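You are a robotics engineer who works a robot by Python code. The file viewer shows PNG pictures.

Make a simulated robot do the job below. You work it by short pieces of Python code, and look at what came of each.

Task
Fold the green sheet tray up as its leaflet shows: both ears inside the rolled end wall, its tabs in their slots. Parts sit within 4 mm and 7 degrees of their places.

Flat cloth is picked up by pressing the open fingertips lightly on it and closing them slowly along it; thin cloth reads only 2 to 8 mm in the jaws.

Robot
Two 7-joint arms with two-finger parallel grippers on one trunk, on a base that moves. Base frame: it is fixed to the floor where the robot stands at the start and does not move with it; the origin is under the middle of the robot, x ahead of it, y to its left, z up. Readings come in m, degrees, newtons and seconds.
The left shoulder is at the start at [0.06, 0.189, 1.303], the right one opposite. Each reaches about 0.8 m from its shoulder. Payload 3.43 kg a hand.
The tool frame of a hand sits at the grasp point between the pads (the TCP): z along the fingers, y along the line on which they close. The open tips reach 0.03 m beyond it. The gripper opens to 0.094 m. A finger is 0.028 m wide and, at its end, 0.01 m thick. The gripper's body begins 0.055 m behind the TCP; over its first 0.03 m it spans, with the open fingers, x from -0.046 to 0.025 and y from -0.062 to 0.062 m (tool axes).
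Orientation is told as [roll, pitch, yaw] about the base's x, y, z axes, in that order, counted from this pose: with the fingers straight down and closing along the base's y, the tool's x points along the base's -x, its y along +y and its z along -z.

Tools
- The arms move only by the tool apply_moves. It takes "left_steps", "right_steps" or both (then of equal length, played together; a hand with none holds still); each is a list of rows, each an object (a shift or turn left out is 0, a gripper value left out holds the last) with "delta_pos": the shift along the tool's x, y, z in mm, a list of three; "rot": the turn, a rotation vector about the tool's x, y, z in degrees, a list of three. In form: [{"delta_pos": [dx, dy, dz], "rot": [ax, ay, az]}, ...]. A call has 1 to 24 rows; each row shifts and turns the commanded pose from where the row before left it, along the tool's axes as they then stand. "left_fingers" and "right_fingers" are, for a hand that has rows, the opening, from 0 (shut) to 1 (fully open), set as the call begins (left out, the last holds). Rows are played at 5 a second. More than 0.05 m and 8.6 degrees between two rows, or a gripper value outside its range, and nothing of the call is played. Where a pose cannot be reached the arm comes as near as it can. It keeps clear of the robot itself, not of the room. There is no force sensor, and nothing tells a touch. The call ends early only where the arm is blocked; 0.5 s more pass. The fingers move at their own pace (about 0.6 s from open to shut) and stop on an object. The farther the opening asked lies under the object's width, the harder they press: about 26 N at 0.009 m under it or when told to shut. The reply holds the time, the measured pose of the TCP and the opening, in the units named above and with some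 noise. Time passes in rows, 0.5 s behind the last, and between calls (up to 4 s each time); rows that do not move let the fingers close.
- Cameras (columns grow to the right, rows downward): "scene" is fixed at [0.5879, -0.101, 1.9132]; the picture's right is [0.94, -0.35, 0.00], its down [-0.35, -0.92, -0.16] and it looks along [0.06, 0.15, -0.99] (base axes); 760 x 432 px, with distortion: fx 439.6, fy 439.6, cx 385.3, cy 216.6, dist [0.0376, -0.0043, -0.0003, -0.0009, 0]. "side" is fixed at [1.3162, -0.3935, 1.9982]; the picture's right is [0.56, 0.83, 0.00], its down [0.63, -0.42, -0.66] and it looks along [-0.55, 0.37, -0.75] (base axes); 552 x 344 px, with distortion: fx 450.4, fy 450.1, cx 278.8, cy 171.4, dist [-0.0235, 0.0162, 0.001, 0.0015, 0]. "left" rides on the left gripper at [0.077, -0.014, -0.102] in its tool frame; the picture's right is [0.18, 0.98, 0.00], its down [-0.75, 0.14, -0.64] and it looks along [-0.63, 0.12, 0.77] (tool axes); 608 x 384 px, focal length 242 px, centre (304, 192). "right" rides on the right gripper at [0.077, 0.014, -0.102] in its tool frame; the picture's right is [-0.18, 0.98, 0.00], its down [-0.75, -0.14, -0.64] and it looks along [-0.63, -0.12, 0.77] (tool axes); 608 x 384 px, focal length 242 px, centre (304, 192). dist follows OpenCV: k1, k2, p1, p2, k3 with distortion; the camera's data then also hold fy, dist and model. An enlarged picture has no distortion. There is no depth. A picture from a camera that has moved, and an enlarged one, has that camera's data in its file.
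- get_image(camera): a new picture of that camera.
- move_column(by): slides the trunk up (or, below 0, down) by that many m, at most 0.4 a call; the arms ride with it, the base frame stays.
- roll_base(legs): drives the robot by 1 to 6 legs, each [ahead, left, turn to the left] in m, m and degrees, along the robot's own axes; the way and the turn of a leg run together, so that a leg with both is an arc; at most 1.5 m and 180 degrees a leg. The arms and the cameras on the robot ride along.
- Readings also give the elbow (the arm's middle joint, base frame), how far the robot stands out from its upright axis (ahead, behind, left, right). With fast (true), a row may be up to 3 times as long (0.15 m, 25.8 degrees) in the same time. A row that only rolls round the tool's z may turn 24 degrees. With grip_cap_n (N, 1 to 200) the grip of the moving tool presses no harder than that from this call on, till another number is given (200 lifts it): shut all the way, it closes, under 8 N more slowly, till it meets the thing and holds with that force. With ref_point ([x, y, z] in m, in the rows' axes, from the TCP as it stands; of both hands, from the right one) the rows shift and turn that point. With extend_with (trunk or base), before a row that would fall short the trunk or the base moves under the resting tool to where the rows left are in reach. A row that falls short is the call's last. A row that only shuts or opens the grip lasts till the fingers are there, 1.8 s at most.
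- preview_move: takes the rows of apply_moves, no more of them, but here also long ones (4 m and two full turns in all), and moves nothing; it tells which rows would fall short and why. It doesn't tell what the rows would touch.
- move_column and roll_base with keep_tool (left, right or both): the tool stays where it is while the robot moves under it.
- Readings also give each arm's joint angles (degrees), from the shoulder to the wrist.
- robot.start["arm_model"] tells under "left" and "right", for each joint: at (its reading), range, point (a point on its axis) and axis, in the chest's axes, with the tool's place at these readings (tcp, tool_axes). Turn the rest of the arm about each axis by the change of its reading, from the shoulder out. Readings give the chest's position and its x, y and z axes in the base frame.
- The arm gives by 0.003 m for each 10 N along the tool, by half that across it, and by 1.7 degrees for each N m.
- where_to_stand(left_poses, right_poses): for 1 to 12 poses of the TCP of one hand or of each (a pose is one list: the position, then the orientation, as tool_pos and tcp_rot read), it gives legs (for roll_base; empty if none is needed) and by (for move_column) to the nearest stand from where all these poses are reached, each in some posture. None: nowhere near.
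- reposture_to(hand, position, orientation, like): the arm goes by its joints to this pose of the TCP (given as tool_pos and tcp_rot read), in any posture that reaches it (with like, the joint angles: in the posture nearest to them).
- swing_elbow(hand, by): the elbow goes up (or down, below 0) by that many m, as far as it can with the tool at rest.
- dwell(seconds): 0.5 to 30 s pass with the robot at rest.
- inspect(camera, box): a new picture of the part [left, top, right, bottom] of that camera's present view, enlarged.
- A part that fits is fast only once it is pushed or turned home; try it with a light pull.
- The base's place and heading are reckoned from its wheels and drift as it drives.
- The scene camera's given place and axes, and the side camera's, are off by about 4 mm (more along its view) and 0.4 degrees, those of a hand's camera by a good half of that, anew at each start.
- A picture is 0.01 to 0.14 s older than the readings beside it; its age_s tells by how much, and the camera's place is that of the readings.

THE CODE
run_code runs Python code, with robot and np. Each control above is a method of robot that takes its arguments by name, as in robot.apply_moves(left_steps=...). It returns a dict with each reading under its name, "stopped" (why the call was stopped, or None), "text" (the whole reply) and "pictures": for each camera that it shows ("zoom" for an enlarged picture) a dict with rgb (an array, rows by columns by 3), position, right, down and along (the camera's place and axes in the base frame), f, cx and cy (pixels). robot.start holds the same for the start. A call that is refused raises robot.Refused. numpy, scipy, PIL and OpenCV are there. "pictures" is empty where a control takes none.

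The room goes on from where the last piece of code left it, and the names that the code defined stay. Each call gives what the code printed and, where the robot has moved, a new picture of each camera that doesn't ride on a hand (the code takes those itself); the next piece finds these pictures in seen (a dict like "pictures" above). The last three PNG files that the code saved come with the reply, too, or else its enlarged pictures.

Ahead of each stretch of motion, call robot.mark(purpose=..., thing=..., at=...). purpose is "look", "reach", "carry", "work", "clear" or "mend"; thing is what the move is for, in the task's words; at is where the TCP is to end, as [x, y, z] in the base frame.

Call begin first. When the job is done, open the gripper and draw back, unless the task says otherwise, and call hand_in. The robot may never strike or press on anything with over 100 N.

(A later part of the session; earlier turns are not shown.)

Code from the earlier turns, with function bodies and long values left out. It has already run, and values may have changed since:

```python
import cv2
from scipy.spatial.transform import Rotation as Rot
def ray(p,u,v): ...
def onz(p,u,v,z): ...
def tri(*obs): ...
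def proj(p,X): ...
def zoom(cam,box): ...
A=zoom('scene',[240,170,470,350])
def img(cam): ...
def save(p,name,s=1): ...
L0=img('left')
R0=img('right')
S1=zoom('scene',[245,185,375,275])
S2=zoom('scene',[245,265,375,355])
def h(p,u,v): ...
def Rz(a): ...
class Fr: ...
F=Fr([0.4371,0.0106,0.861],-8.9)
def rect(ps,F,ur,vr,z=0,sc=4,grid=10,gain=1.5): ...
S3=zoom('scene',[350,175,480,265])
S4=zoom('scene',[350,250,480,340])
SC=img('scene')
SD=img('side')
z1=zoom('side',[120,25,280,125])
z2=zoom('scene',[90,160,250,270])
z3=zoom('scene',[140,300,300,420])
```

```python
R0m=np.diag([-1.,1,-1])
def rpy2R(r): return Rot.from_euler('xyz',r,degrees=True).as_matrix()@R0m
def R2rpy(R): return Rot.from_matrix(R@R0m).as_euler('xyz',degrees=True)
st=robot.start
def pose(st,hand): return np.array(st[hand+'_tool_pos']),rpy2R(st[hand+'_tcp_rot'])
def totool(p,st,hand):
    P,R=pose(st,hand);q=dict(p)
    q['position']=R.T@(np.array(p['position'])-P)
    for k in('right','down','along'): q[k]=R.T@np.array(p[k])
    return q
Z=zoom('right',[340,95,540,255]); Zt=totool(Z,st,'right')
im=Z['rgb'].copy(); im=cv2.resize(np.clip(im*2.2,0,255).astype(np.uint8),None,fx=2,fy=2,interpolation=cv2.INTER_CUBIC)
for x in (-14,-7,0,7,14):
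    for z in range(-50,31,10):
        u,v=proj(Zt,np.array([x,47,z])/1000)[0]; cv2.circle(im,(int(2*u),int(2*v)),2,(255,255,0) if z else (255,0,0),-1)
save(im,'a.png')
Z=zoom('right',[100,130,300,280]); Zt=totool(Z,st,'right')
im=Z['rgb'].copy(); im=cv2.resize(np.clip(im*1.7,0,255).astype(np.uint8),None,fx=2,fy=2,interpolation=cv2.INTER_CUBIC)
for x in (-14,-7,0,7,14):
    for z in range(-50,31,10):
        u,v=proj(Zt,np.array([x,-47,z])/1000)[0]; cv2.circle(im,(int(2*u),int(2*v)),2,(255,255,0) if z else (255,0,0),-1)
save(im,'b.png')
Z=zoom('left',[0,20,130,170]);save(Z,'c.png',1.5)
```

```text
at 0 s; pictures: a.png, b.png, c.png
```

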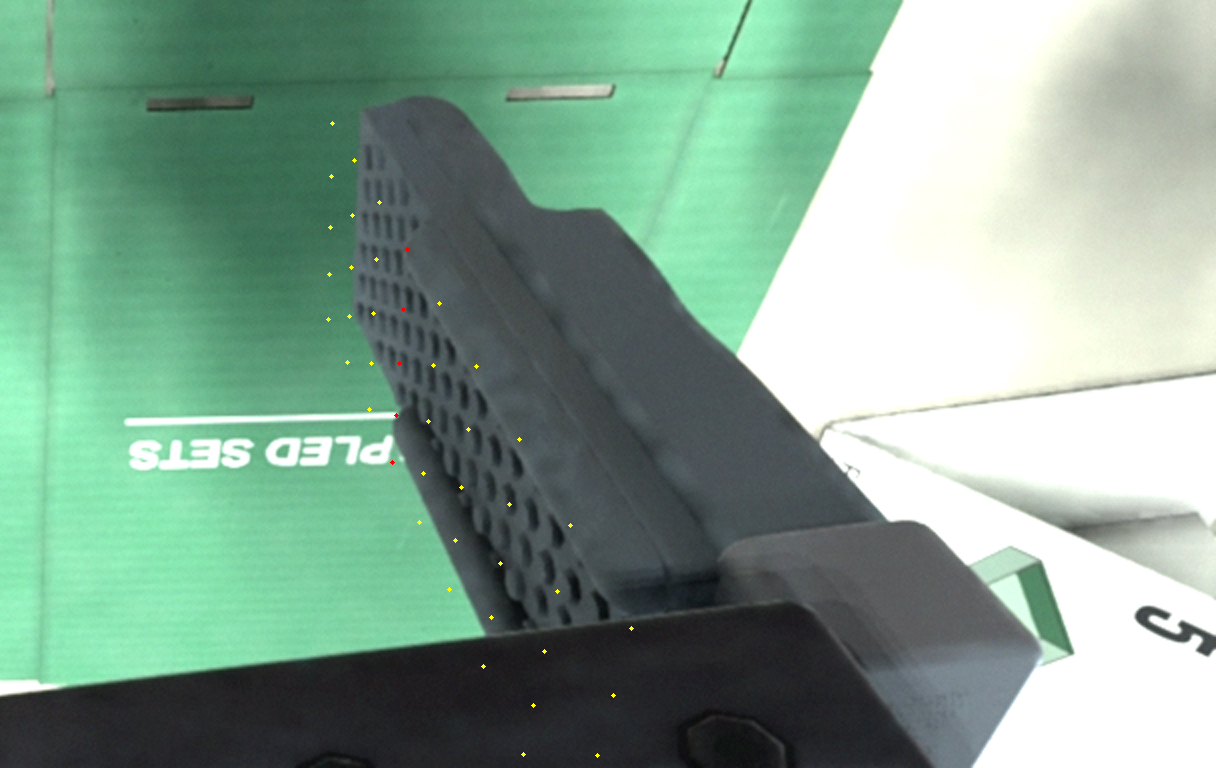

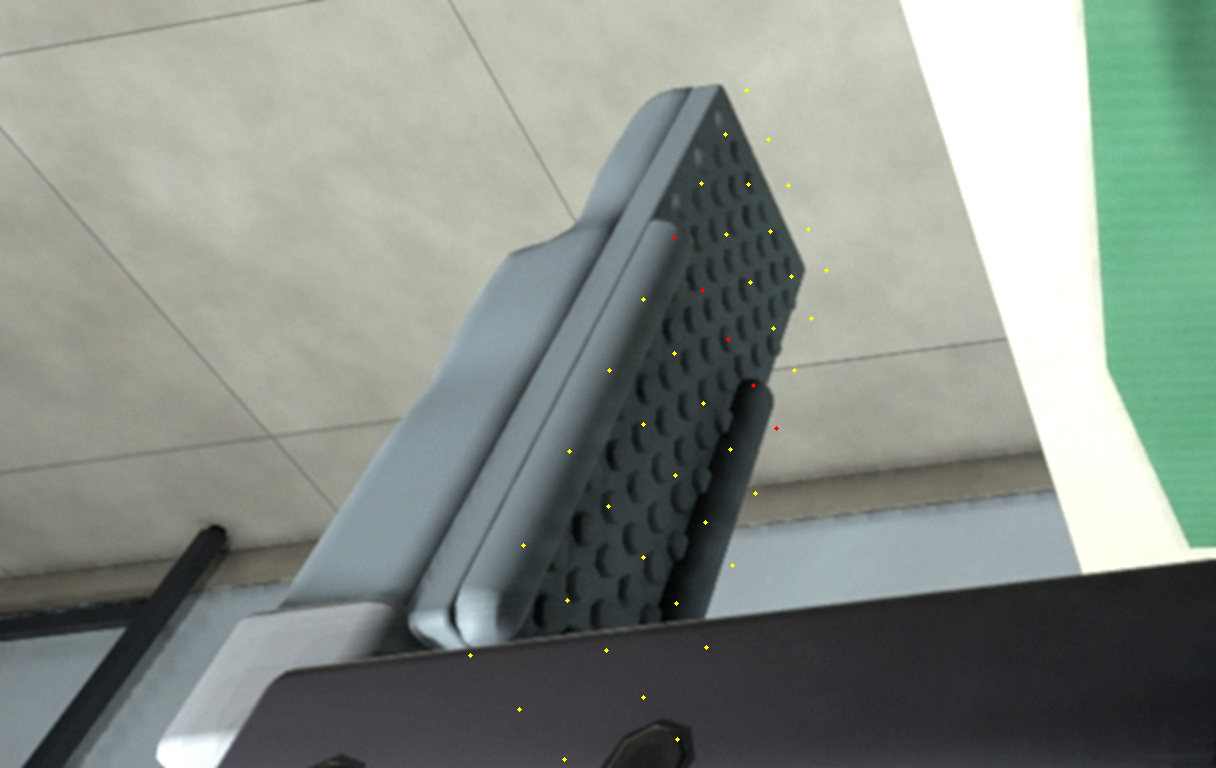

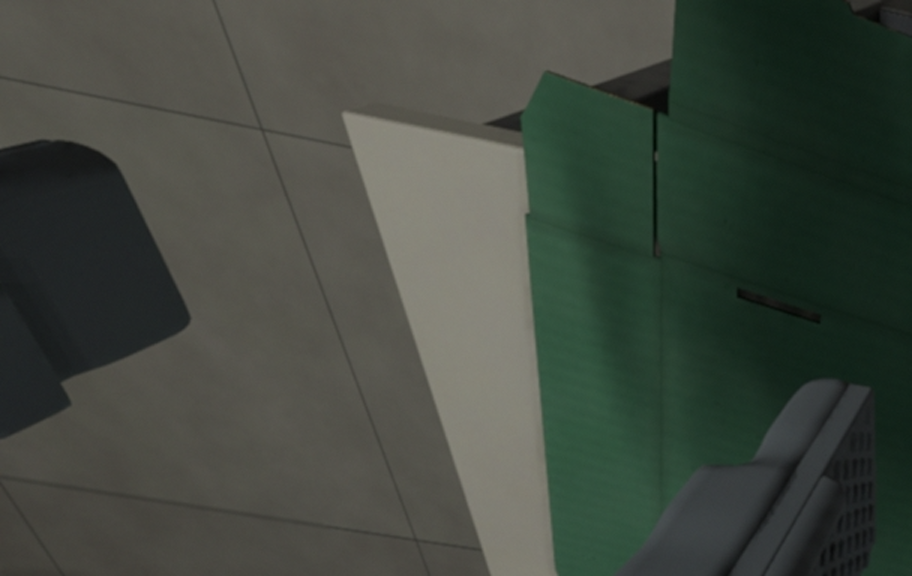

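```python
AM=robot.start['arm_model']
def fk(hand,q,chest=(0.0015,0.0005,1.302)):
    m=AM[hand];T=np.eye(4);pts=[]
    for i in range(7):
        a=np.array(m['axis'][i],float);a/=np.linalg.norm(a);p=np.array(m['point'][i])
        pts.append(T[:3,:3]@p+T[:3,3])
        R=Rot.from_rotvec(a*np.radians(q[i]-m['at'][i])).as_matrix()
        M=np.eye(4);M[:3,:3]=R;M[:3,3]=p-R@p;T=T@M
    P=T[:3,:3]@np.array(m['tcp'])+T[:3,3];R=T[:3,:3]@np.array(m['tool_axes']).T
    return P+chest,R,np.array(pts)+chest
from scipy.optimize import least_squares
def ik(hand,P,R,q0,chest=(0.0015,0.0005,1.302)):
    rg=np.array(AM[hand]['range']);q0=np.clip(np.array(q0,float),rg[:,0]+.1,rg[:,1]-.1)
    def f(q):
        p,r,_=fk(hand,q,chest)
        return np.r_[(p-P)*1000,Rot.from_matrix(r.T@R).as_rotvec()*300,0.01*(q-q0),0.02*(q[2]-15)]
    s=least_squares(f,q0,bounds=(rg[:,0],rg[:,1]));e=f(s.x)
    return s.x,np.linalg.norm(e[:3]),np.degrees(np.linalg.norm(e[3:6])/300)
def Rax(ax,a): ax=np.array(ax,float);return Rot.from_rotvec(ax/np.linalg.norm(ax)*np.radians(a)).as_matrix()
Rx=lambda a:Rax([1,0,0],a);Ry=lambda a:Rax([0,1,0],a)
def rows_from(cur,path):
    P,R=cur;out=[]
    for p,r in path:
        out.append({'delta_pos':[float(x) for x in R.T@(p-P)*1000],'rot':[float(x) for x in np.degrees(Rot.from_matrix(R.T@r).as_rotvec())]});P,R=p,r
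    return out
r=robot.get_image(camera='scene');print(r.keys());print(r['text'])
CMD={h_:pose(robot.start,h_) for h_ in('left','right')}
F=Fr(F.w([-1.2,-2.0,0]),-9.35);print(F.o)
G=Fr([0.386,-0.045,0.861],-1.4)
def earpose(Fm,s,wall,ear,alpha=20,c=(-36,38)):
    # s=+1 left, -1 right; c = TCP in the ear (u, height from the crease)
    p=np.array([c[0]-3.3,0,c[1]]);R=Ry(-alpha)@R0m
    M=Rz(s*ear);p=M@p;R=M@R;p=p+[3.3,0,0]
    M=Rx(-s*(90-wall));p=M@p;R=M@R;p=p+[0,s*112.5,-0.9]
    return Fm.w(p),Fm.R@R
for hand,s in(('right',-1),('left',1)):
    q=robot.start[hand+'_joint angles']
    for w,e in[(90,0),(60,0),(30,0),(0,0),(30,0),(60,0),(90,0),(110,0),(130,0),(110,0),(90,0),(90,30),(90,60),(90,90),(90,120),(90,140)]:
        P,R=earpose(G,s,w,e,c=(-36,45));q,ep,er=ik(hand,P,R,q);pts=fk(hand,q)[2]
        print(hand,w,e,np.round(q),round(ep,1),round(er,1),'wrist',np.round(pts[5],3),'elbow',np.round(pts[3],3))
```

```text
dict_keys(['stopped', 'text', 'taken', 'pictures'])
taken
[0.4356 0.0088 0.861 ]
right 90 0 [ -9.  61.  24. 119.   5. -44.   6.] 0.0 0.0 wrist [ 0.277 -0.155  1.098] elbow [ 0.357 -0.143  1.358]
right 60 0 [ 22.  71.  16. 117. -49. -47.  27.] 0.0 0.0 wrist [ 0.274 -0.274  1.066] elbow [ 0.349 -0.303  1.327]
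right 30 0 [ 39.  87.  12.  95. -97. -59.  62.] 0.0 0.0 wrist [ 0.272 -0.361  0.979] elbow [ 0.3   -0.383  1.249]
right 0 0 [  44.  112.   10.   59. -113.  -90.   89.] 0.0 0.0 wrist [ 0.271 -0.392  0.86 ] elbow [ 0.25  -0.372  1.131]
right 30 0 [ 39.  85.  17.  92. -97. -59.  63.] 0.0 0.0 wrist [ 0.272 -0.361  0.979] elbow [ 0.298 -0.382  1.25 ]
right 60 0 [ 22.  70.  19. 116. -50. -47.  27.] 0.0 0.0 wrist [ 0.274 -0.274  1.066] elbow [ 0.347 -0.303  1.327]
right 90 0 [ -9.  66.  16. 124.   5. -46.   6.] 0.0 0.0 wrist [ 0.277 -0.155  1.098] elbow [ 0.363 -0.141  1.356]
right 110 0 [-28.  69.  13. 119.  45. -39. -15.] 0.0 0.0 wrist [ 0.279 -0.074  1.083] elbow [ 0.335 -0.044  1.349]
right 130 0 [-40.  76.  11. 105.  89. -43. -49.] 0.0 0.0 wrist [ 0.281 -0.002  1.042] elbow [0.3   0.014 1.314]
right 110 0 [-28.  67.  17. 117.  46. -39. -15.] 0.0 0.0 wrist [ 0.279 -0.074  1.083] elbow [ 0.332 -0.046  1.349]
right 90 0 [ -9.  66.  17. 124.   5. -46.   6.] 0.0 0.0 wrist [ 0.277 -0.155  1.098] elbow [ 0.363 -0.142  1.356]
right 90 30 [-21.  65.  15. 120.  28. -35.  27.] 0.0 0.0 wrist [ 0.293 -0.101  1.098] elbow [ 0.347 -0.08   1.364]
right 90 60 [-25.  66.  11. 111.  65. -22.  23.] 0.0 0.0 wrist [ 0.334 -0.061  1.098] elbow [ 0.339 -0.059  1.37 ]
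right 90 90 [-23.  68.   9. 101. 121. -21.  -7.] 0.0 0.0 wrist [ 0.389 -0.048  1.098] elbow [ 0.345 -0.067  1.366]
right 90 120 [-18.  69.  11.  88. 154. -31. -16.] 0.0 0.0 wrist [ 0.444 -0.064  1.098] elbow [ 0.355 -0.093  1.354]
right 90 140 [-14.  81. -12.  95. 164. -34. -10.] 1.4 0.7 wrist [ 0.47  -0.089  1.098] elbow [ 0.369 -0.113  1.35 ]
left 90 0 [-28.  61.  21. 116.  15. -37.  13.] 0.0 0.0 wrist [0.283 0.07  1.098] elbow [0.326 0.047 1.366]
left 60 0 [ -0.  71.  17. 118. -36. -54.  33.] 0.0 0.0 wrist [0.286 0.189 1.066] elbow [0.37  0.189 1.325]
left 30 0 [ 21.  88.  14. 100. -79. -64.  55.] 0.0 0.0 wrist [0.288 0.276 0.979] elbow [0.348 0.299 1.244]
left 0 0 [ 27. 111.  11.  67. -99. -89.  81.] 0.0 0.0 wrist [0.288 0.308 0.86 ] elbow [0.295 0.311 1.133]
left 30 0 [ 21.  86.  17.  98. -79. -64.  56.] 0.0 0.0 wrist [0.288 0.276 0.979] elbow [0.346 0.298 1.244]
left 60 0 [ -0.  71.  17. 117. -36. -54.  33.] 0.0 0.0 wrist [0.286 0.189 1.066] elbow [0.37  0.189 1.325]
left 90 0 [-28.  65.  14. 120.  15. -38.  14.] 0.0 0.0 wrist [0.283 0.07  1.098] elbow [0.33  0.044 1.365]
left 110 0 [-42.  69.  10. 111.  67. -30. -27.] 0.0 0.0 wrist [ 0.281 -0.011  1.083] elbow [ 0.29  -0.02   1.356]
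left 130 0 [-51.  77.  10.  93. 110. -44. -68.] 0.0 0.0 wrist [ 0.279 -0.083  1.042] elbow [ 0.257 -0.056  1.313]
left 110 0 [-42.  64.  19. 106.  69. -30. -29.] 0.0 0.0 wrist [ 0.281 -0.011  1.083] elbow [ 0.286 -0.016  1.356]
left 90 0 [-28.  63.  18. 117.  15. -37.  13.] 0.0 0.0 wrist [0.283 0.07  1.098] elbow [0.327 0.046 1.366]
left 90 30 [-37.  64.  14. 112.  46. -26.  21.] 0.0 0.0 wrist [0.296 0.015 1.098] elbow [0.306 0.008 1.37 ]
left 90 60 [-38.  67.   9. 102. 100. -20.  -4.] 0.0 0.0 wrist [ 0.335 -0.026  1.098] elbow [ 0.303 -0.001  1.367]
left 90 90 [-35.  69.  10.  88. 144. -29. -22.] 0.0 0.0 wrist [ 0.389 -0.042  1.098] elbow [0.314 0.011 1.355]
left 90 120 [-30.  71.  12.  75. 164. -39. -17.] 0.0 0.0 wrist [ 0.444 -0.029  1.098] elbow [0.331 0.035 1.338]
left 90 140 [-26.  83. -12.  90. 164. -38.  -2.] 9.9 5.1 wrist [ 0.456 -0.007  1.097] elbow [0.346 0.047 1.341]
at 0 s; pictures: none, as the robot has not moved
```

```python
from scipy.spatial.transform import Slerp
def ease(n,k=0.25):
    t=np.linspace(0,1,400);v=np.minimum(1,np.minimum(t,1-t)/k+0.15);s=np.r_[0,np.cumsum((v[1:]+v[:-1])/2)];s/=s[-1]
    return np.interp(np.linspace(0,1,n+1)[1:],t,s)
def slerp(Ra,Rb,t): return Ra@Rot.from_rotvec(Rot.from_matrix(Ra.T@Rb).as_rotvec()*t).as_matrix()
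def bez(pts,t):
    pts=[np.array(p,float) for p in pts]
    while len(pts)>1: pts=[a+(b-a)*t for a,b in zip(pts[:-1],pts[1:])]
    return pts[0]
def curve(a,b,via=(),rt=lambda t:t):
    return lambda t:(bez([a[0],*via,b[0]],t),slerp(a[1],b[1],rt(t)))
def maxstep(cur,path):
    rs=rows_from(cur,path);return max(np.linalg.norm(r['delta_pos']) for r in rs),max(np.linalg.norm(r['rot']) for r in rs)
def sample(fn,mm=40,deg=8.2,nmin=1,n=None,k=0.25):
    if n: return [fn(t) for t in ease(n,k)]
    for n in range(nmin,200):
        p=[fn(t) for t in ease(n,k)];a,b=maxstep(fn(0),p)
        if a<=mm and b<=deg: return p
ST=robot.start;LOG=[]
def report(r):
    for h_ in('left','right'):
        P,R=pose(r,h_);c=CMD[h_]
        print(h_,P,r[h_+'_tcp_rot'],'err mm',np.round((P-c[0])*1000,1),'deg',np.round(np.degrees(Rot.from_matrix(R@c[1].T).as_rotvec()),1),'w',r[h_+'_gripper_width'],'q',r[h_+'_joint angles'])
    print('t',r['time'],'chest',r['chest position'],'stopped',r['stopped'])
def play(left=None,right=None,lf=None,rf=None,**kw):
    global ST
    n=max(len(left or []),len(right or []));P={'left':left,'right':right};Fg={'left':lf,'right':rf}
    for h_ in P:
        if P[h_]: P[h_]=list(P[h_])+[P[h_][-1]]*(n-len(P[h_]))
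    for i in range(0,n,24):
        a=dict(kw)
        for h_ in P:
            if P[h_]:
                a[h_+'_steps']=rows_from(CMD[h_],P[h_][i:i+24])
                if Fg[h_] is not None: a[h_+'_fingers']=float(np.clip(Fg[h_]/94,0,1))
        r=robot.apply_moves(**a);ST=r;LOG.append(r)
        for h_ in P:
            if P[h_]: CMD[h_]=P[h_][i:i+24][-1]
        if r['stopped']: print('STOPPED',r['text']);break
    report(r);return r
def prev(left=None,right=None):
    a={}
    n=max(len(left or []),len(right or []))
    for h_,p in(('left',left),('right',right)):
        if p: a[h_+'_steps']=rows_from(CMD[h_],list(p)+[p[-1]]*(n-len(p)))
    print(robot.preview_move(**a)['text'])
def trace(hand,path,every=2):
    q=ST[hand+'_joint angles']
    for i,(P,R) in enumerate(path):
        q,ep,er=ik(hand,P,R,q,ST['chest position']);pts=fk(hand,q,ST['chest position'])[2]
        if i%every==0 or i==len(path)-1: print(hand,i,np.round(q),round(ep,1),round(er,1),'tcp',np.round(P,3),'wr',np.round(pts[5],3),'el',np.round(pts[3],3))
def along(p,d): return (p[0]+p[1]@np.array(d,float)/1000,p[1])
G=Fr([0.401,-0.043,0.861],-1.4)
gR=earpose(F,-1,0,0,c=(-55.5,50));preR=along(gR,[0,0,-45])
RwL=earpose(G,1,45,0)[1];waitL=(G.w([-42,112.5+62,68]),RwL)
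fR=curve(CMD['right'],preR,via=[[0.335,-0.19,1.0]]);fL=curve(CMD['left'],waitL,via=[[0.35,0.13,1.05]])
pR=sample(fR);pL=sample(fL,n=len(pR));print(len(pR))
trace('right',pR);trace('left',pL,3)
prev(pL,pR)
print('cabinet',onz(SD,75,100,0.65),onz(SD,60,38,0.65),'chest LED',tri((SC,108,284),(SD,198,58)))
```

```text
14
right 0 [-12.  10.  17. 129.   5.  24.   8.] 0.0 0.0 tcp [ 0.331 -0.122  1.148] wr [ 0.329 -0.13   1.353] el [ 0.188 -0.161  1.585]
right 2 [ -1.  13.  25. 129.  54.  16. -48.] 0.0 0.0 tcp [ 0.332 -0.138  1.109] wr [ 0.318 -0.185  1.308] el [ 0.219 -0.186  1.562]
right 4 [  15.   31.   22.  130.   99.   30. -107.] 0.0 0.0 tcp [ 0.333 -0.157  1.056] wr [ 0.301 -0.253  1.234] el [ 0.282 -0.248  1.506]
right 6 [  28.   54.   17.  125.   98.   45. -120.] 0.0 0.0 tcp [ 0.333 -0.17   1.004] wr [ 0.282 -0.307  1.148] el [ 0.315 -0.324  1.418]
right 8 [  38.   86.  -12.  127.   88.   55. -120.] 7.6 2.9 tcp [ 0.333 -0.179  0.953] wr [ 0.263 -0.346  1.06 ] el [ 0.313 -0.385  1.325]
right 10 [  50.   98.  -12.  119.   78.   55. -120.] 51.1 13.4 tcp [ 0.333 -0.182  0.903] wr [ 0.212 -0.366  0.997] el [ 0.266 -0.431  1.257]
right 12 [  64.  109.  -12.  115.   70.   55. -123.] 97.8 17.3 tcp [ 0.333 -0.182  0.867] wr [ 0.144 -0.356  0.949] el [ 0.195 -0.46   1.196]
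right 13 [  67.  112.  -12.  114.   68.   55. -123.] 107.5 17.6 tcp [ 0.332 -0.182  0.86 ] wr [ 0.129 -0.35   0.939] el [ 0.176 -0.463  1.183]
left 0 [-15.   8.  14. 127.   2.  31.  14.] 0.0 0.0 tcp [0.334 0.11  1.177] wr [0.333 0.114 1.382] el [0.168 0.159 1.595]
left 3 [ -7.  13.  21. 129.  41.  15. -31.] 0.0 0.0 tcp [0.341 0.118 1.121] wr [0.325 0.155 1.322] el [0.213 0.17  1.57 ]
left 6 [   3.   30.   22.  129.  113.   24. -113.] 0.0 0.0 tcp [0.349 0.125 1.053] wr [0.315 0.202 1.24 ] el [0.285 0.2   1.511]
left 9 [  12.   53.   16.  126.  120.   42. -132.] 0.0 0.0 tcp [0.357 0.13  0.987] wr [0.305 0.242 1.152] el [0.342 0.249 1.422]
left 12 [  18.   69.   15.  116.  114.   53. -134.] 0.0 0.0 tcp [0.363 0.132 0.935] wr [0.297 0.268 1.075] el [0.354 0.287 1.341]
left 13 [  19.   71.   15.  114.  113.   54. -134.] 0.0 0.0 tcp [0.363 0.132 0.929] wr [0.297 0.27  1.065] el [0.354 0.29  1.331]
right hand would fall short: row 9, 10, 11, 12, 13, 14 (row 9: joint 6 at its end (1 is at the shoulder); short by 0.015 m and 5.0 degrees; another posture of the arm reaches the last pose; with extend_with the robot looks for a place from which the rows are in reach)
cabinet [-0.559  -0.2791  0.65  ] [-1.1262 -0.1883  0.65  ] chest LED (array([0.154 , 0.0719, 1.1522]), [np.float64(0.5), np.float64(0.5)])
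at 0 s; pictures: scene, side
```

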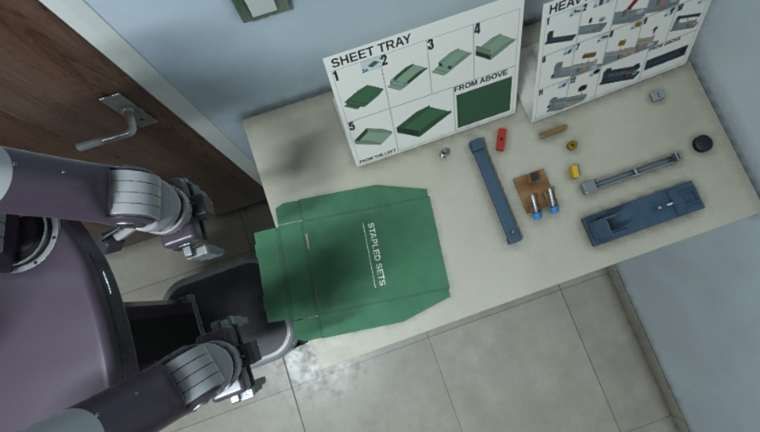

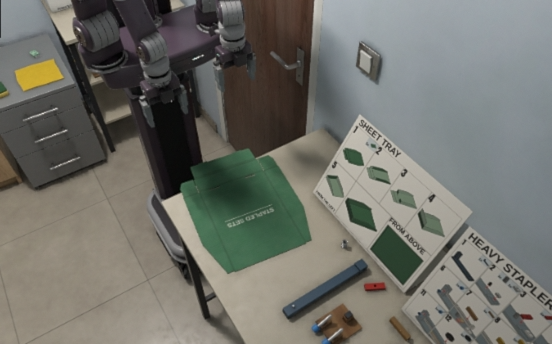

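```python
def sstep(t,a,b): x=np.clip((t-a)/(b-a),0,1);return x*x*(3-2*x)
def jcurve(hand,goal,qg,t5=0.4):
    ch=ST['chest position'];a=CMD[hand]
    q0,_,_=ik(hand,*a,ST[hand+'_joint angles'],ch);q1,ep,er=ik(hand,*goal,qg,ch);print(hand,np.round(q0),np.round(q1),ep,er)
    def fn(t):
        q=q0+(q1-q0)*t
        w=np.clip((t-t5)/(1-t5),0,1);w=w*w/(0.25+0.75*w) if w>0 else 0
        q[4]=q0[4]+(q1[4]-q0[4])*w
        q[6]=q0[6]+(q1[6]-q0[6])*(0.25*t+0.75*w)
        return fk(hand,q,ch)[:2]
    return fn
fR=jcurve('right',preR,[44,112,10,59,-113,-90,89],0.33);fL=jcurve('left',waitL,[10,80,17,105,-60,-60,45],0.45)
pR=sample(fR,mm=48,deg=8.4,k=0.12);pL=sample(fL,n=len(pR),k=0.2);print(len(pR),maxstep(CMD['left'],pL))
trace('right',pR);trace('left',pL,2)
prev(pL+[earpose(G,1,0,0,c=(-40,50))],pR+[gR])
```

```text
right [-14.  10.  16. 127.   0.  27.  14.] [  45.  109.   15.   67. -105.  -87.   79.] 0.0006024739950295917 0.00010752428124471088
left [-16.   7.  14. 126.  -0.  33.  16.] [ 19.  71.  15. 114. -67. -54.  46.] 0.0005188393701019305 5.537368512766418e-05
29 (np.float64(16.866363922164915), np.float64(4.895711482807365))
right 0 [-14.  11.  16. 127.   0.  26.  14.] 0.0 0.0 tcp [ 0.338 -0.12   1.152] wr [ 0.335 -0.121  1.357] el [ 0.188 -0.157  1.584]
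right 2 [-10.  17.  15. 124.   0.  19.  15.] 0.0 0.0 tcp [ 0.373 -0.13   1.134] wr [ 0.356 -0.134  1.338] el [ 0.216 -0.159  1.571]
right 4 [ -6.  24.  15. 119.   0.  11.  16.] 0.0 0.0 tcp [ 0.419 -0.151  1.107] wr [ 0.381 -0.155  1.309] el [ 0.251 -0.168  1.548]
right 6 [ -1.  32.  15. 115.   0.   2.  18.] 0.0 0.0 tcp [ 0.459 -0.178  1.079] wr [ 0.401 -0.179  1.275] el [ 0.283 -0.182  1.521]
right 8 [  3.  39.  15. 110.   0.  -7.  19.] 0.0 0.0 tcp [ 0.492 -0.211  1.049] wr [ 0.415 -0.207  1.239] el [ 0.309 -0.201  1.49 ]
right 10 [  7.  47.  15. 105.  -1. -15.  21.] 0.0 0.0 tcp [ 0.517 -0.248  1.019] wr [ 0.422 -0.236  1.2  ] el [ 0.329 -0.224  1.456]
right 12 [ 12.  54.  15. 101.  -8. -24.  25.] 0.0 0.0 tcp [ 0.534 -0.278  0.988] wr [ 0.422 -0.265  1.159] el [ 0.343 -0.248  1.42 ]
right 14 [ 16.  62.  15.  96. -18. -32.  31.] 0.0 0.0 tcp [ 0.543 -0.296  0.958] wr [ 0.414 -0.293  1.117] el [ 0.35  -0.274  1.381]
right 16 [ 21.  69.  15.  92. -30. -41.  38.] 0.0 0.0 tcp [ 0.543 -0.302  0.928] wr [ 0.4   -0.319  1.074] el [ 0.349 -0.299  1.341]
right 18 [ 25.  77.  15.  87. -43. -49.  45.] 0.0 0.0 tcp [ 0.53  -0.295  0.9  ] wr [ 0.379 -0.34   1.031] el [ 0.342 -0.323  1.3  ]
right 20 [ 30.  84.  15.  83. -57. -58.  52.] 0.0 0.0 tcp [ 0.505 -0.277  0.878] wr [ 0.352 -0.356  0.989] el [ 0.328 -0.343  1.26 ]
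right 22 [ 34.  92.  15.  78. -71. -67.  60.] 0.0 0.0 tcp [ 0.466 -0.251  0.862] wr [ 0.32  -0.366  0.948] el [ 0.309 -0.359  1.22 ]
right 24 [ 39.  99.  15.  73. -85. -75.  68.] 0.0 0.0 tcp [ 0.416 -0.222  0.855] wr [ 0.284 -0.369  0.909] el [ 0.284 -0.369  1.181]
right 26 [ 43. 106.  15.  69. -99. -83.  76.] 0.0 0.0 tcp [ 0.36  -0.194  0.857] wr [ 0.249 -0.365  0.875] el [ 0.258 -0.374  1.147]
right 28 [  45.  109.   15.   67. -105.  -87.   79.] 0.0 0.0 tcp [ 0.332 -0.182  0.86 ] wr [ 0.232 -0.36   0.86 ] el [ 0.245 -0.374  1.132]
left 0 [-16.   8.  14. 126.  -0.  32.  17.] 0.0 0.0 tcp [0.336 0.11  1.181] wr [0.335 0.11  1.386] el [0.167 0.158 1.595]
left 2 [-15.   9.  15. 125.  -0.  29.  17.] 0.0 0.0 tcp [0.348 0.114 1.17 ] wr [0.342 0.116 1.374] el [0.18  0.158 1.589]
left 4 [-12.  14.  15. 124.  -0.  23.  17.] 0.0 0.0 tcp [0.366 0.123 1.149] wr [0.352 0.126 1.354] el [0.202 0.159 1.579]
left 6 [ -9.  19.  15. 123.  -0.  16.  18.] 0.0 0.0 tcp [0.385 0.136 1.125] wr [0.362 0.139 1.329] el [0.227 0.162 1.564]
left 8 [ -7.  24.  15. 122.  -0.   9.  19.] 0.0 0.0 tcp [0.402 0.15  1.1  ] wr [0.369 0.154 1.303] el [0.251 0.167 1.548]
left 10 [ -4.  29.  15. 121.  -0.   2.  19.] 0.0 0.0 tcp [0.416 0.166 1.075] wr [0.373 0.169 1.276] el [0.274 0.175 1.53 ]
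left 12 [ -1.  35.  15. 120.  -0.  -5.  20.] 0.0 0.0 tcp [0.426 0.184 1.05 ] wr [0.374 0.185 1.249] el [0.294 0.186 1.509]
left 14 [  2.  40.  15. 119.  -3. -12.  21.] 0.0 0.0 tcp [0.433 0.2   1.025] wr [0.372 0.2   1.221] el [0.311 0.198 1.487]
left 16 [  5.  45.  15. 119. -11. -19.  25.] 0.0 0.0 tcp [0.437 0.208 1.001] wr [0.367 0.215 1.194] el [0.326 0.212 1.463]
left 18 [  8.  50.  15. 118. -21. -26.  28.] 0.0 0.0 tcp [0.435 0.207 0.978] wr [0.358 0.23  1.167] el [0.339 0.227 1.439]
left 20 [ 11.  56.  15. 117. -32. -33.  33.] 0.0 0.0 tcp [0.428 0.197 0.957] wr [0.347 0.243 1.14 ] el [0.347 0.243 1.412]
left 22 [ 13.  61.  15. 116. -44. -40.  37.] 0.0 0.0 tcp [0.413 0.18  0.94 ] wr [0.332 0.254 1.114] el [0.353 0.259 1.385]
left 24 [ 16.  66.  15. 115. -55. -47.  41.] 0.0 0.0 tcp [0.392 0.158 0.931] wr [0.316 0.263 1.089] el [0.355 0.275 1.359]
left 26 [ 18.  69.  15. 115. -63. -51.  44.] 0.0 0.0 tcp [0.373 0.141 0.928] wr [0.303 0.268 1.073] el [0.355 0.285 1.34 ]
left 28 [ 19.  71.  15. 114. -67. -54.  46.] 0.0 0.0 tcp [0.363 0.132 0.929] wr [0.297 0.27  1.065] el [0.354 0.29  1.331]
Traceback (most recent call last):
  File "code14", line 16, in <module>
    prev(pL+[earpose(G,1,0,0,c=(-40,50))],pR+[gR])
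    ~~~~^^^^^^^^^^^^^^^^^^^^^^^^^^^^^^^^^^^^^^^^^^
  File "code13", line 47, in prev
    print(robot.preview_move(**a)['text'])
          ~~~~~~~~~~~~~~~~~~^^^^^
Refused: the rows must be a list of 1 to 24 entries
at 0 s; pictures: none, as the robot has not moved
```

```python
SH={'left':np.array([0.0603,0.1894]),'right':np.array([0.0603,-0.1883])}
def approach(hand,goal,via,t1=0.33,pitch=28):
    a=CMD[hand]
    def fn(t):
        P=bez([a[0],*via,goal[0]],t);d=P[:2]-SH[hand];hd=np.degrees(np.arctan2(d[1],d[0]))
        x=min(t/t1,1.3);pp=pitch*(x if x<1 else 1+(x-1)-(x-1)**2/0.6)
        R1=Rz(hd)@Ry(-pp)@Rz(-hd)@a[1]
        w=np.clip((t-t1*0.9)/(1-t1*0.9),0,1);w=w*w/(0.15+0.85*w)
        return P,slerp(R1,goal[1],w)
    return fn
fR=approach('right',preR,[[0.40,-0.13,1.02],[0.37,-0.19,0.95]],0.27,24);fL=approach('left',waitL,[[0.39,0.12,1.06],[0.39,0.135,0.98]],0.5,24)
pR=sample(fR,mm=48,deg=8.4,k=0.12);pL=sample(fL,n=len(pR),k=0.2);print(len(pR),maxstep(CMD['left'],pL))
trace('right',pR,1);trace('left',pL,2)
prev(pL+[earpose(G,1,0,0,c=(-40,50))],pR+[gR])
```

```text
18 (np.float64(23.277804941788183), np.float64(5.479698637428092))
right 0 [-14.  11.  17. 128.   0.  22.  14.] 0.0 0.0 tcp [ 0.335 -0.119  1.147] wr [ 0.328 -0.122  1.352] el [ 0.189 -0.156  1.584]
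right 1 [-13.  14.  16. 131.   1.  12.  12.] 0.0 0.0 tcp [ 0.344 -0.122  1.127] wr [ 0.322 -0.128  1.33 ] el [ 0.206 -0.154  1.576]
right 2 [-12.  14.  23. 130.   9.   1.   3.] 0.0 0.0 tcp [ 0.353 -0.126  1.104] wr [ 0.312 -0.135  1.305] el [ 0.22  -0.154  1.561]
right 3 [-11.  22.  19. 135.  -1. -13.  11.] 0.0 0.0 tcp [ 0.361 -0.13   1.083] wr [ 0.301 -0.142  1.279] el [ 0.248 -0.152  1.546]
right 4 [-10.  29.  18. 138.  -1. -27.  10.] 0.0 0.0 tcp [ 0.366 -0.135  1.063] wr [ 0.288 -0.15   1.252] el [ 0.274 -0.152  1.524]
right 5 [ -6.  37.  17. 139.  -7. -40.  13.] 0.0 0.0 tcp [ 0.37  -0.14   1.044] wr [ 0.278 -0.166  1.225] el [ 0.302 -0.164  1.497]
right 6 [ -0.  43.  16. 138. -16. -46.  17.] 0.0 0.0 tcp [ 0.372 -0.146  1.025] wr [ 0.277 -0.187  1.203] el [ 0.322 -0.187  1.472]
right 7 [  6.  49.  16. 136. -26. -50.  21.] 0.0 0.0 tcp [ 0.372 -0.152  1.008] wr [ 0.278 -0.211  1.179] el [ 0.336 -0.218  1.446]
right 8 [ 13.  54.  15. 132. -37. -53.  24.] 0.0 0.0 tcp [ 0.372 -0.158  0.991] wr [ 0.276 -0.236  1.154] el [ 0.343 -0.251  1.418]
right 9 [ 19.  60.  15. 128. -47. -55.  28.] 0.0 0.0 tcp [ 0.37  -0.163  0.974] wr [ 0.274 -0.261  1.127] el [ 0.344 -0.285  1.389]
right 10 [ 25.  66.  15. 123. -58. -57.  33.] 0.0 0.0 tcp [ 0.367 -0.168  0.958] wr [ 0.27  -0.285  1.096] el [ 0.34  -0.316  1.358]
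right 11 [ 30.  72.  15. 117. -69. -59.  40.] 0.0 0.0 tcp [ 0.363 -0.173  0.942] wr [ 0.266 -0.306  1.064] el [ 0.33  -0.343  1.326]
right 12 [ 34.  78.  14. 109. -79. -62.  47.] 0.0 0.0 tcp [ 0.358 -0.177  0.927] wr [ 0.26  -0.325  1.029] el [ 0.318 -0.365  1.292]
right 13 [ 38.  85.  14. 101. -88. -66.  54.] 0.0 0.0 tcp [ 0.353 -0.18   0.911] wr [ 0.254 -0.34   0.991] el [ 0.304 -0.379  1.257]
right 14 [ 41.  92.  14.  92. -95. -71.  62.] 0.0 0.0 tcp [ 0.347 -0.182  0.896] wr [ 0.248 -0.352  0.952] el [ 0.287 -0.387  1.22 ]
right 15 [  43.  100.   14.   82. -101.  -78.   70.] 0.0 0.0 tcp [ 0.341 -0.182  0.88 ] wr [ 0.241 -0.359  0.911] el [ 0.27  -0.386  1.181]
right 16 [  45.  106.   14.   73. -104.  -84.   76.] 0.0 0.0 tcp [ 0.335 -0.182  0.866] wr [ 0.235 -0.361  0.876] el [ 0.254 -0.379  1.148]
right 17 [  45.  110.   14.   68. -105.  -87.   79.] 0.0 0.0 tcp [ 0.332 -0.182  0.86 ] wr [ 0.232 -0.36   0.86 ] el [ 0.245 -0.374  1.132]
left 0 [-16.   8.  14. 127.  -0.  31.  16.] 0.0 0.0 tcp [0.336 0.11  1.177] wr [0.334 0.11  1.382] el [0.169 0.158 1.594]
left 2 [-15.  12.  16. 128.  -0.  19.  15.] 0.0 0.0 tcp [0.35  0.113 1.144] wr [0.332 0.117 1.349] el [0.195 0.154 1.581]
left 4 [-13.  20.  16. 130.  -2.   2.  16.] 0.0 0.0 tcp [0.365 0.117 1.102] wr [0.325 0.126 1.303] el [0.233 0.148 1.558]
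left 6 [-12.  29.  16. 133.   0. -16.  12.] 0.0 0.0 tcp [0.374 0.122 1.064] wr [0.314 0.135 1.259] el [0.27  0.144 1.528]
left 8 [-10.  39.  16. 134.  -3. -33.  14.] 0.0 0.0 tcp [0.38  0.126 1.029] wr [0.299 0.147 1.216] el [0.306 0.145 1.489]
left 10 [ -3.  48.  16. 132. -19. -44.  21.] 0.0 0.0 tcp [0.38  0.129 0.998] wr [0.294 0.179 1.177] el [0.336 0.177 1.447]
left 12 [  6.  56.  15. 128. -36. -48.  29.] 0.0 0.0 tcp [0.377 0.132 0.971] wr [0.298 0.214 1.141] el [0.352 0.219 1.408]
left 14 [ 13.  64.  15. 121. -53. -51.  38.] 0.0 0.0 tcp [0.371 0.133 0.947] wr [0.298 0.246 1.101] el [0.357 0.26  1.367]
left 16 [ 18.  70.  15. 116. -65. -53.  44.] 0.0 0.0 tcp [0.365 0.133 0.932] wr [0.297 0.267 1.071] el [0.355 0.286 1.337]
left 17 [ 19.  71.  15. 114. -67. -54.  46.] 0.0 0.0 tcp [0.363 0.132 0.929] wr [0.297 0.27  1.065] el [0.354 0.29  1.331]
every row is in reach
at 0 s; pictures: scene, side
```

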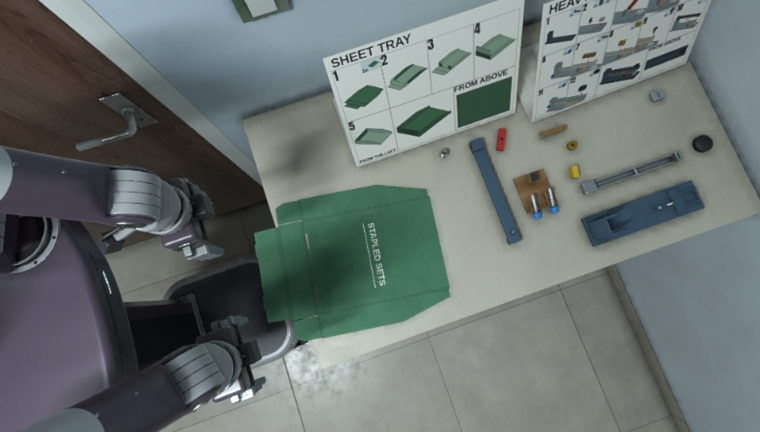

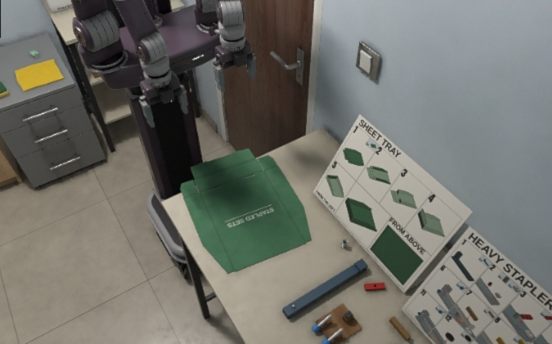

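```python
from scipy.spatial import cKDTree
def boxpts(x,y,z,d=4):
    g=[np.linspace(a,b,max(2,int(abs(b-a)/d)+1)) for a,b in(x,y,z)]
    X=np.stack(np.meshgrid(*g,indexing='ij'),-1);m=np.ones(X.shape[:3],bool);m[1:-1,1:-1,1:-1]=False
    return X[m]
def handpts(hand,w):
    o={}
    for s,n in((1,'f+'),(-1,'f-')):
        o[n]=np.r_[boxpts((-14,14),(s*w/2,s*(w/2+10)),(8,30),2),boxpts((-14,14),(s*w/2,s*(w/2+16)),(-60,8),3)]
    o['body']=np.r_[boxpts((-25,25),(-56,56),(-105,-55)),boxpts((-47,-25),(-20,20),(-105,-55))]
    a=np.linspace(0,2*np.pi,50);o['wrist']=np.array([[46*np.cos(t),46*np.sin(t),z] for t in a for z in range(-250,-104,6)])
    cy=14 if hand=='right' else -14
    o['cam']=boxpts((62,108),(cy-20,cy+20),(-135,-92))
    return o
from matplotlib.path import Path as MP
def polypts(poly,d=2):
    poly=np.array(poly,float);lo,hi=poly.min(0),poly.max(0)
    g=np.stack(np.meshgrid(np.arange(lo[0],hi[0],d),np.arange(lo[1],hi[1],d)),-1).reshape(-1,2);g=g[MP(poly).contains_points(g)]
    e=[a+(b-a)*t for a,b in zip(poly,np.roll(poly,-1,0)) for t in np.linspace(0,1,int(np.linalg.norm(b-a)/1.5)+2)]
    return np.r_[g,e]
POLY={'wall':[(3.3,0),(315,0),(315,19),(195,54.5),(3.3,54.5)],'ear':[(0,3),(0,53),(40,53),(59.5,43.5),(59.5,3)],
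 'outer':[(0,-112),(6,-113.5),(55.5,-113.5),(55.5,113.5),(6,113.5),(0,112)],'strip':[(0,-110),(6.5,-110),(6.5,110),(0,110)],
 'flap':[(0,-110),(53,-106.7),(53,-79.5),(55.7,-77.5),(55.7,-46.5),(53,-44.5),(53,44.5),(55.7,46.5),(55.7,77.5),(53,79.5),(53,106.7),(0,110)],
 'base':[(0,-112.5),(318,-112.5),(318,112.5),(0,112.5)]}
PP={k:polypts(v,4 if k=='base' else 2) for k,v in POLY.items()}
def tray(wl=0,wr=0,el=0,er=0,a0=0,a1=0,a2=0,src=None):
    S={k:np.array(v,float) for k,v in(src or PP).items()};o={};z0=np.array([0,0,-0.9])
    o['base']=np.c_[S['base'],np.zeros(len(S['base']))]+z0
    for s,w,e,n in((1,wl,el,'L'),(-1,wr,er,'R')):
        M=Rx(-s*(90-w));off=np.array([0,s*112.5,0])+z0
        p=S['wall'];o['wall'+n]=np.c_[p[:,0],0*p[:,0],p[:,1]]@M.T+off
        p=S['ear'];o['ear'+n]=(np.c_[-p[:,0],0*p[:,0],p[:,1]]@Rz(s*e).T+[3.3,0,0])@M.T+off
    c=z0.copy();a=0
    for k,da,ln in(('outer',a0,55.5),('strip',a1,6.5),('flap',a2,53)):
        a+=da;d=np.array([-np.cos(np.radians(a)),0,np.sin(np.radians(a))]);p=S[k]
        o[k]=c+p[:,:1]*d+p[:,1:]*[0,1,0];c=c+ln*d
    return o
TB=Fr([0.3862,-0.2178,0.859],-1.4)
def clear(hand,path,w,Fm,skip=(),**ang):
    T={k:cKDTree(v) for k,v in tray(**ang).items() if k not in skip};H=handpts(hand,w);best={}
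    for i,(P,R) in enumerate(path):
        for hn,hp in H.items():
            X=P+hp@R.T/1000;l=Fm.l(X);t=TB.l(X)
            d={k:tr.query(l,distance_upper_bound=40)[0].min() for k,tr in T.items()}
            q=np.c_[-t[:,0],-t[:,1],t[:,2]];d['table']=np.where((q<0).all(1),q.max(1),np.linalg.norm(np.maximum(q,0),axis=1)).min()
            for k,v in d.items():
                if v<30 and v<best.get((hn,k),(99,))[0]: best[(hn,k)]=(round(float(v),1),i)
    print(hand,{a+'/'+b:v for (a,b),v in best.items()})
clear('right',sample(fR,n=60),30,F);clear('right',[gR],30,F);clear('left',pL,66,F);clear('left',[waitL],66,G)
```

```text
Traceback (most recent call last):
  File "code16", line 16, in <module>
    from matplotlib.path import Path as MP
ModuleNotFoundError: No module named 'matplotlib'
at 0 s; pictures: none, as the robot has not moved
```

```python
def polypts(poly,d=2):
    poly=np.array(poly,float);lo,hi=poly.min(0),poly.max(0)
    g=np.stack(np.meshgrid(np.arange(lo[0],hi[0],d),np.arange(lo[1],hi[1],d)),-1).reshape(-1,2)
    g=g[[cv2.pointPolygonTest(poly.astype(np.float32),(float(a),float(b)),False)>0 for a,b in g]]
    e=[a+(b-a)*t for a,b in zip(poly,np.roll(poly,-1,0)) for t in np.linspace(0,1,int(np.linalg.norm(b-a)/1.5)+2)]
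    return np.r_[g,e]
POLY={'wall':[(3.3,0),(315,0),(315,19),(195,54.5),(3.3,54.5)],'ear':[(0,3),(0,53),(40,53),(59.5,43.5),(59.5,3)],
 'outer':[(0,-112),(6,-113.5),(55.5,-113.5),(55.5,113.5),(6,113.5),(0,112)],'strip':[(0,-110),(6.5,-110),(6.5,110),(0,110)],
 'flap':[(0,-110),(53,-106.7),(53,-79.5),(55.7,-77.5),(55.7,-46.5),(53,-44.5),(53,44.5),(55.7,46.5),(55.7,77.5),(53,79.5),(53,106.7),(0,110)],
 'base':[(0,-112.5),(318,-112.5),(318,112.5),(0,112.5)]}
PP={k:polypts(v,4 if k=='base' else 2) for k,v in POLY.items()}
def tray(wl=0,wr=0,el=0,er=0,a0=0,a1=0,a2=0,src=None):
    S={k:np.array(v,float) for k,v in(src or PP).items()};o={};z0=np.array([0,0,-0.9])
    o['base']=np.c_[S['base'],np.zeros(len(S['base']))]+z0
    for s,w,e,n in((1,wl,el,'L'),(-1,wr,er,'R')):
        M=Rx(-s*(90-w));off=np.array([0,s*112.5,0])+z0
        p=S['wall'];o['wall'+n]=np.c_[p[:,0],0*p[:,0],p[:,1]]@M.T+off
        p=S['ear'];o['ear'+n]=(np.c_[-p[:,0],0*p[:,0],p[:,1]]@Rz(s*e).T+[3.3,0,0])@M.T+off
    c=z0.copy();a=0
    for k,da,ln in(('outer',a0,55.5),('strip',a1,6.5),('flap',a2,53)):
        a+=da;d=np.array([-np.cos(np.radians(a)),0,np.sin(np.radians(a))]);p=S[k]
        o[k]=c+p[:,:1]*d+p[:,1:]*[0,1,0];c=c+ln*d
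    return o
TB=Fr([0.3862,-0.2178,0.859],-1.4)
def clear(hand,path,w,Fm,skip=(),**ang):
    T={k:cKDTree(v) for k,v in tray(**ang).items() if k not in skip};H=handpts(hand,w);best={}
    for i,(P,R) in enumerate(path):
        for hn,hp in H.items():
            X=P+hp@R.T/1000;l=Fm.l(X);t=TB.l(X)
            d={k:tr.query(l,distance_upper_bound=40)[0].min() for k,tr in T.items()}
            q=np.c_[-t[:,0],-t[:,1],t[:,2]];d['table']=np.where((q<0).all(1),q.max(1),np.linalg.norm(np.maximum(q,0),axis=1)).min()
            for k,v in d.items():
                if v<30 and v<best.get((hn,k),(99,))[0]: best[(hn,k)]=(round(float(v),1),i)
    print(hand,{a+'/'+b:v for (a,b),v in best.items()})
clear('right',sample(fR,n=60),30,F);clear('right',[gR],30,F);clear('left',pL,66,F);clear('left',[waitL],66,G)
```

```text
right {'f-/earR': (17.9, 50), 'f-/table': (15.2, 47), 'f+/earR': (24.2, 59)}
right {'f+/earR': (15.0, 0), 'f+/outer': (22.1, 0), 'f+/strip': (24.6, 0), 'f+/flap': (24.9, 0), 'f+/table': (17.6, 0), 'f-/earR': (15.0, 0), 'f-/outer': (22.1, 0), 'f-/strip': (24.6, 0), 'f-/flap': (24.9, 0), 'f-/table': (7.2, 0), 'body/table': (17.8, 0)}
left {'f+/flap': (17.6, 17), 'f+/earL': (26.0, 17), 'f+/table': (24.4, 17), 'f+/outer': (29.8, 17), 'f+/strip': (28.8, 17)}
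left {'f+/earL': (23.6, 0), 'f+/table': (24.4, 0)}
at 0 s; pictures: none, as the robot has not moved
```

```python
robot.mark(purpose='reach',thing='right ear of the green sheet tray',at=[float(x) for x in preR[0]])
r=play(pL,pR,lf=66,rf=30)
print(r['text'])
L1=img('left');R1=img('right');save(L1,'a.png',2);save(R1,'b.png',2)
```

```text
left [0.3626 0.1324 0.9292] [-46.6, -14.2, 13.1] err mm [-0.7 -0.1  0.2] deg [ 0.2 -0.2  0.1] w 0.0663 q [18.8, 61.3, 32.1, 104.2, -68.4, -52.8, 48.6]
right [ 0.3313 -0.1833  0.8602] [89.8, -0.1, -29.7] err mm [-1.1 -1.6  0.1] deg [-0.2  0.  -0.4] w 0.0297 q [45.6, 105.3, 23.5, 61.6, -105.7, -87.0, 79.9]
t 4.7 chest [0.0024, -0.0005, 1.302] stopped None
time: 4.7
left_tool_pos: [0.3626, 0.1324, 0.9292]
left_tcp_rot: [-46.6, -14.2, 13.1]
left_gripper_width: 0.0663
left_joint angles: [18.8, 61.3, 32.1, 104.2, -68.4, -52.8, 48.6]
left_elbow: [0.3391, 0.2827, 1.335]
right_tool_pos: [0.3313, -0.1833, 0.8602]
right_tcp_rot: [89.8, -0.1, -29.7]
right_gripper_width: 0.0297
right_joint angles: [45.6, 105.3, 23.5, 61.6, -105.7, -87.0, 79.9]
right_elbow: [0.2386, -0.3714, 1.1353]
left joints allow a turn about the tool's z of: [250.0, -120.0]
right joints allow a turn about the tool's z of: [90.0, -270.0]
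trunk travel left (down, up): [-0.875, 0.115]
robot x, y, heading: [0.0018, 0.0012, 0.2]
stands out: [0.411, 0.23, 0.343, 0.444]
chest position: [0.0024, -0.0005, 1.302]
chest axes: [[1.0, 0.0, -0.0015], [0.0, 1.0, 0.0004], [0.0015, -0.0004, 1.0]]
at 5 s; pictures: scene, side, a.png, b.png
```

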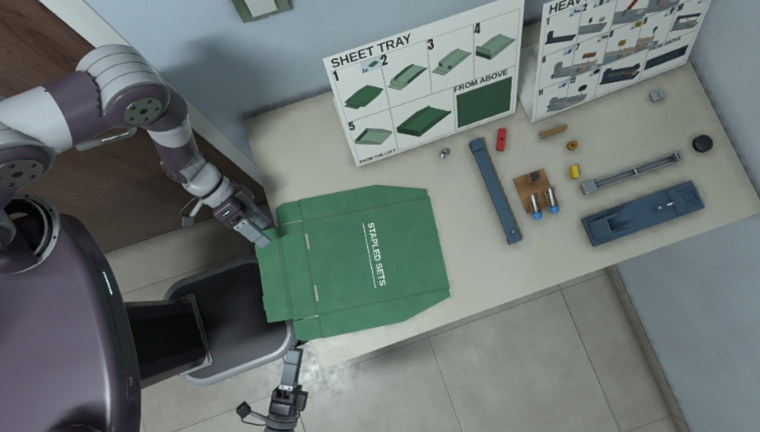

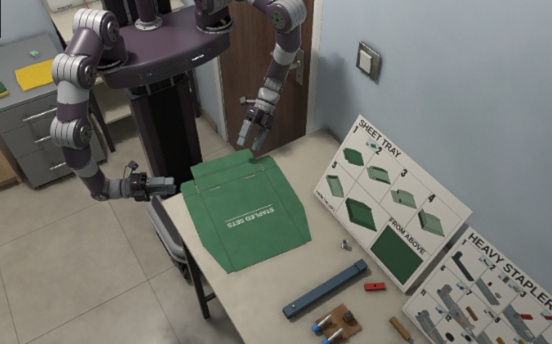

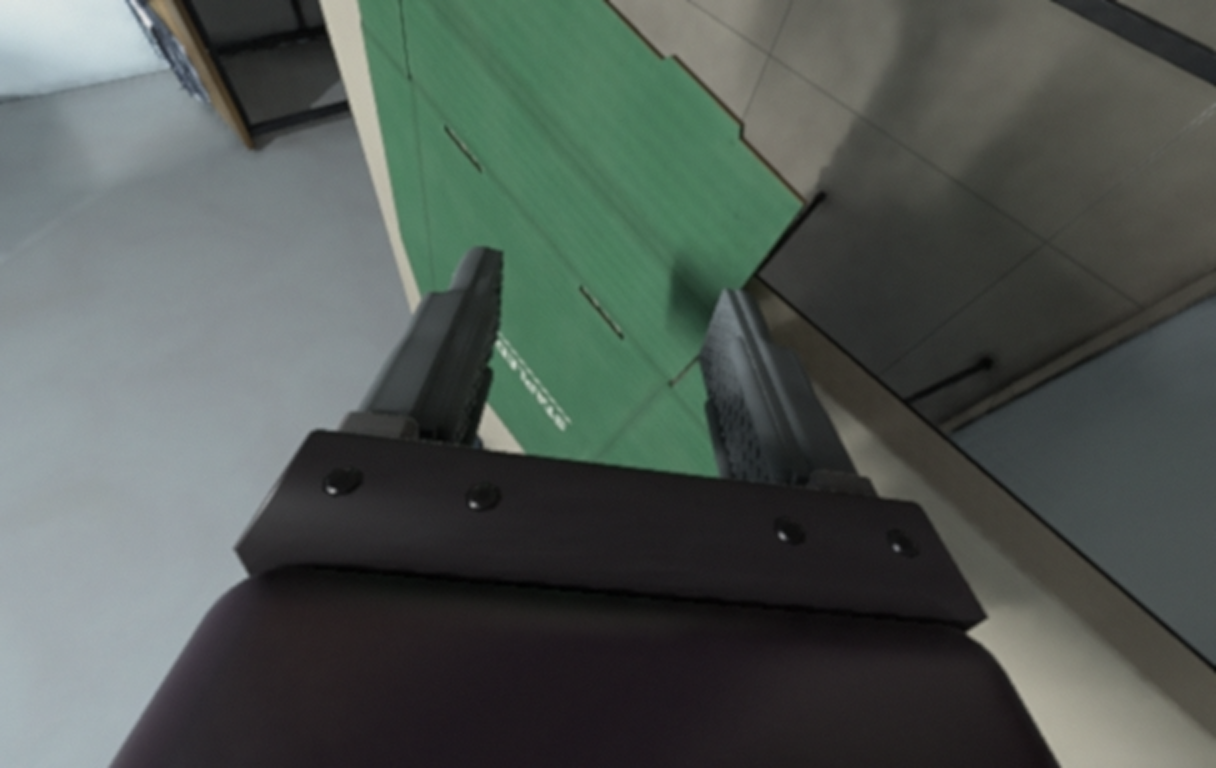

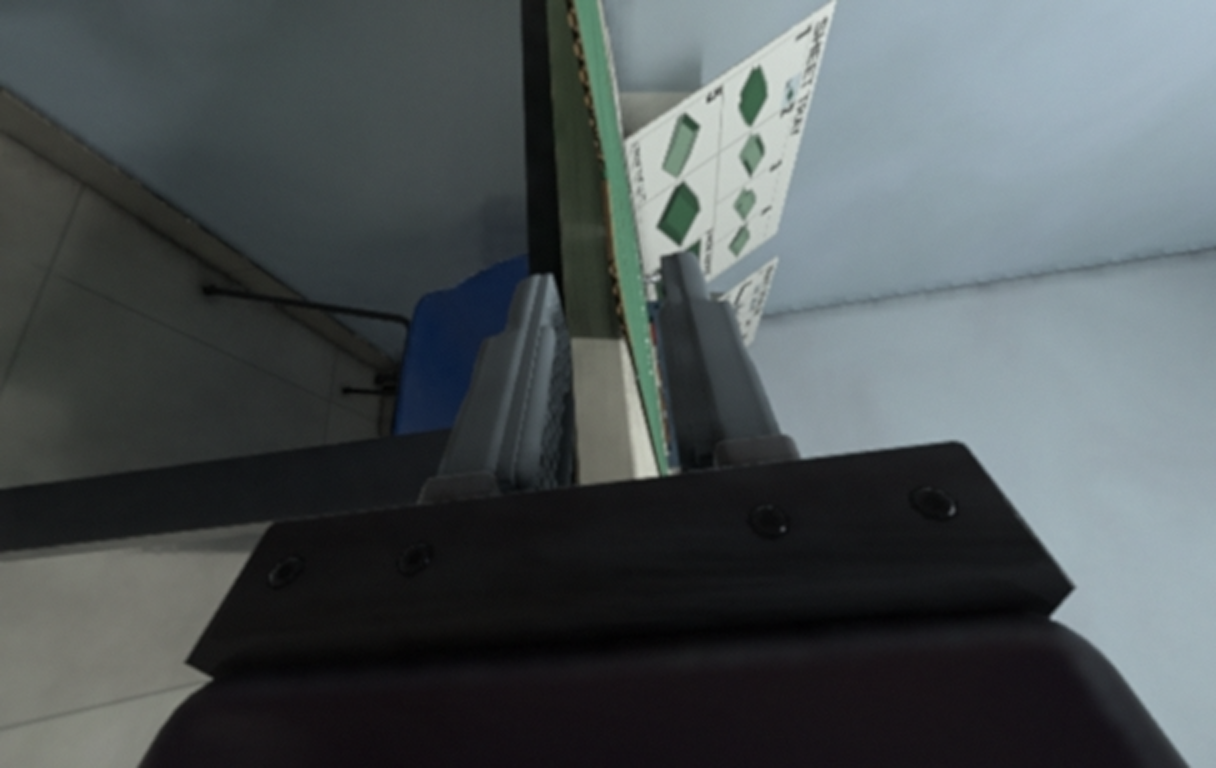

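```python
def overlay(p,Fm,name,s=2,gain=1.5,tool=None,**ang):
    im=cv2.resize(np.clip(p['rgb']*float(gain),0,255).astype(np.uint8),None,fx=s,fy=s,interpolation=cv2.INTER_CUBIC)
    def dr(X,col):
        X=np.array(X);X=np.concatenate([np.linspace(a,b,12) for a,b in zip(X,np.roll(X,-1,0))])
        ok=(X-p['position'])@p['along']>0.01;q=(proj(p,X)+.5)*s-.5
        for i in range(len(q)-1):
            if ok[i] and ok[i+1] and np.abs(q[i:i+2]).max()<2e4: cv2.line(im,tuple(int(v*16) for v in q[i]),tuple(int(v*16) for v in q[i+1]),col,1,cv2.LINE_AA,4)
    if Fm is not None:
        for k,v in tray(src=POLY,**ang).items(): dr(Fm.w(v),(255,60,60))
        for sg in(1,-1): dr(Fm.w([(4,44*sg,0),(8.8,44*sg,0),(8.8,81*sg,0),(4,81*sg,0)]),(255,60,60))
    for h_ in tool or []:
        P,R=pose(ST,h_);w=ST[h_+'_gripper_width']*500
        for sg in(1,-1):
            dr(P+np.array([(-14,sg*w,30),(14,sg*w,30),(14,sg*w,-50),(-14,sg*w,-50)])@R.T/1000,(255,255,0))
            dr(P+np.array([(-14,sg*w,30),(14,sg*w,30),(14,sg*(w+10),30),(-14,sg*(w+10),30)])@R.T/1000,(255,255,0))
    save(im,name)
ZR1=zoom('right',[220,80,400,250]);overlay(ZR1,F,'a.png',tool=['right'])
ZS=zoom('scene',[240,300,370,400]);overlay(ZS,F,'b.png',s=1.6,tool=['right'])
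ZL1=zoom('left',[170,0,420,230]);overlay(ZL1,F,'c.png',tool=['left'])
```

```text
at 5 s; pictures: a.png, b.png, c.png
```

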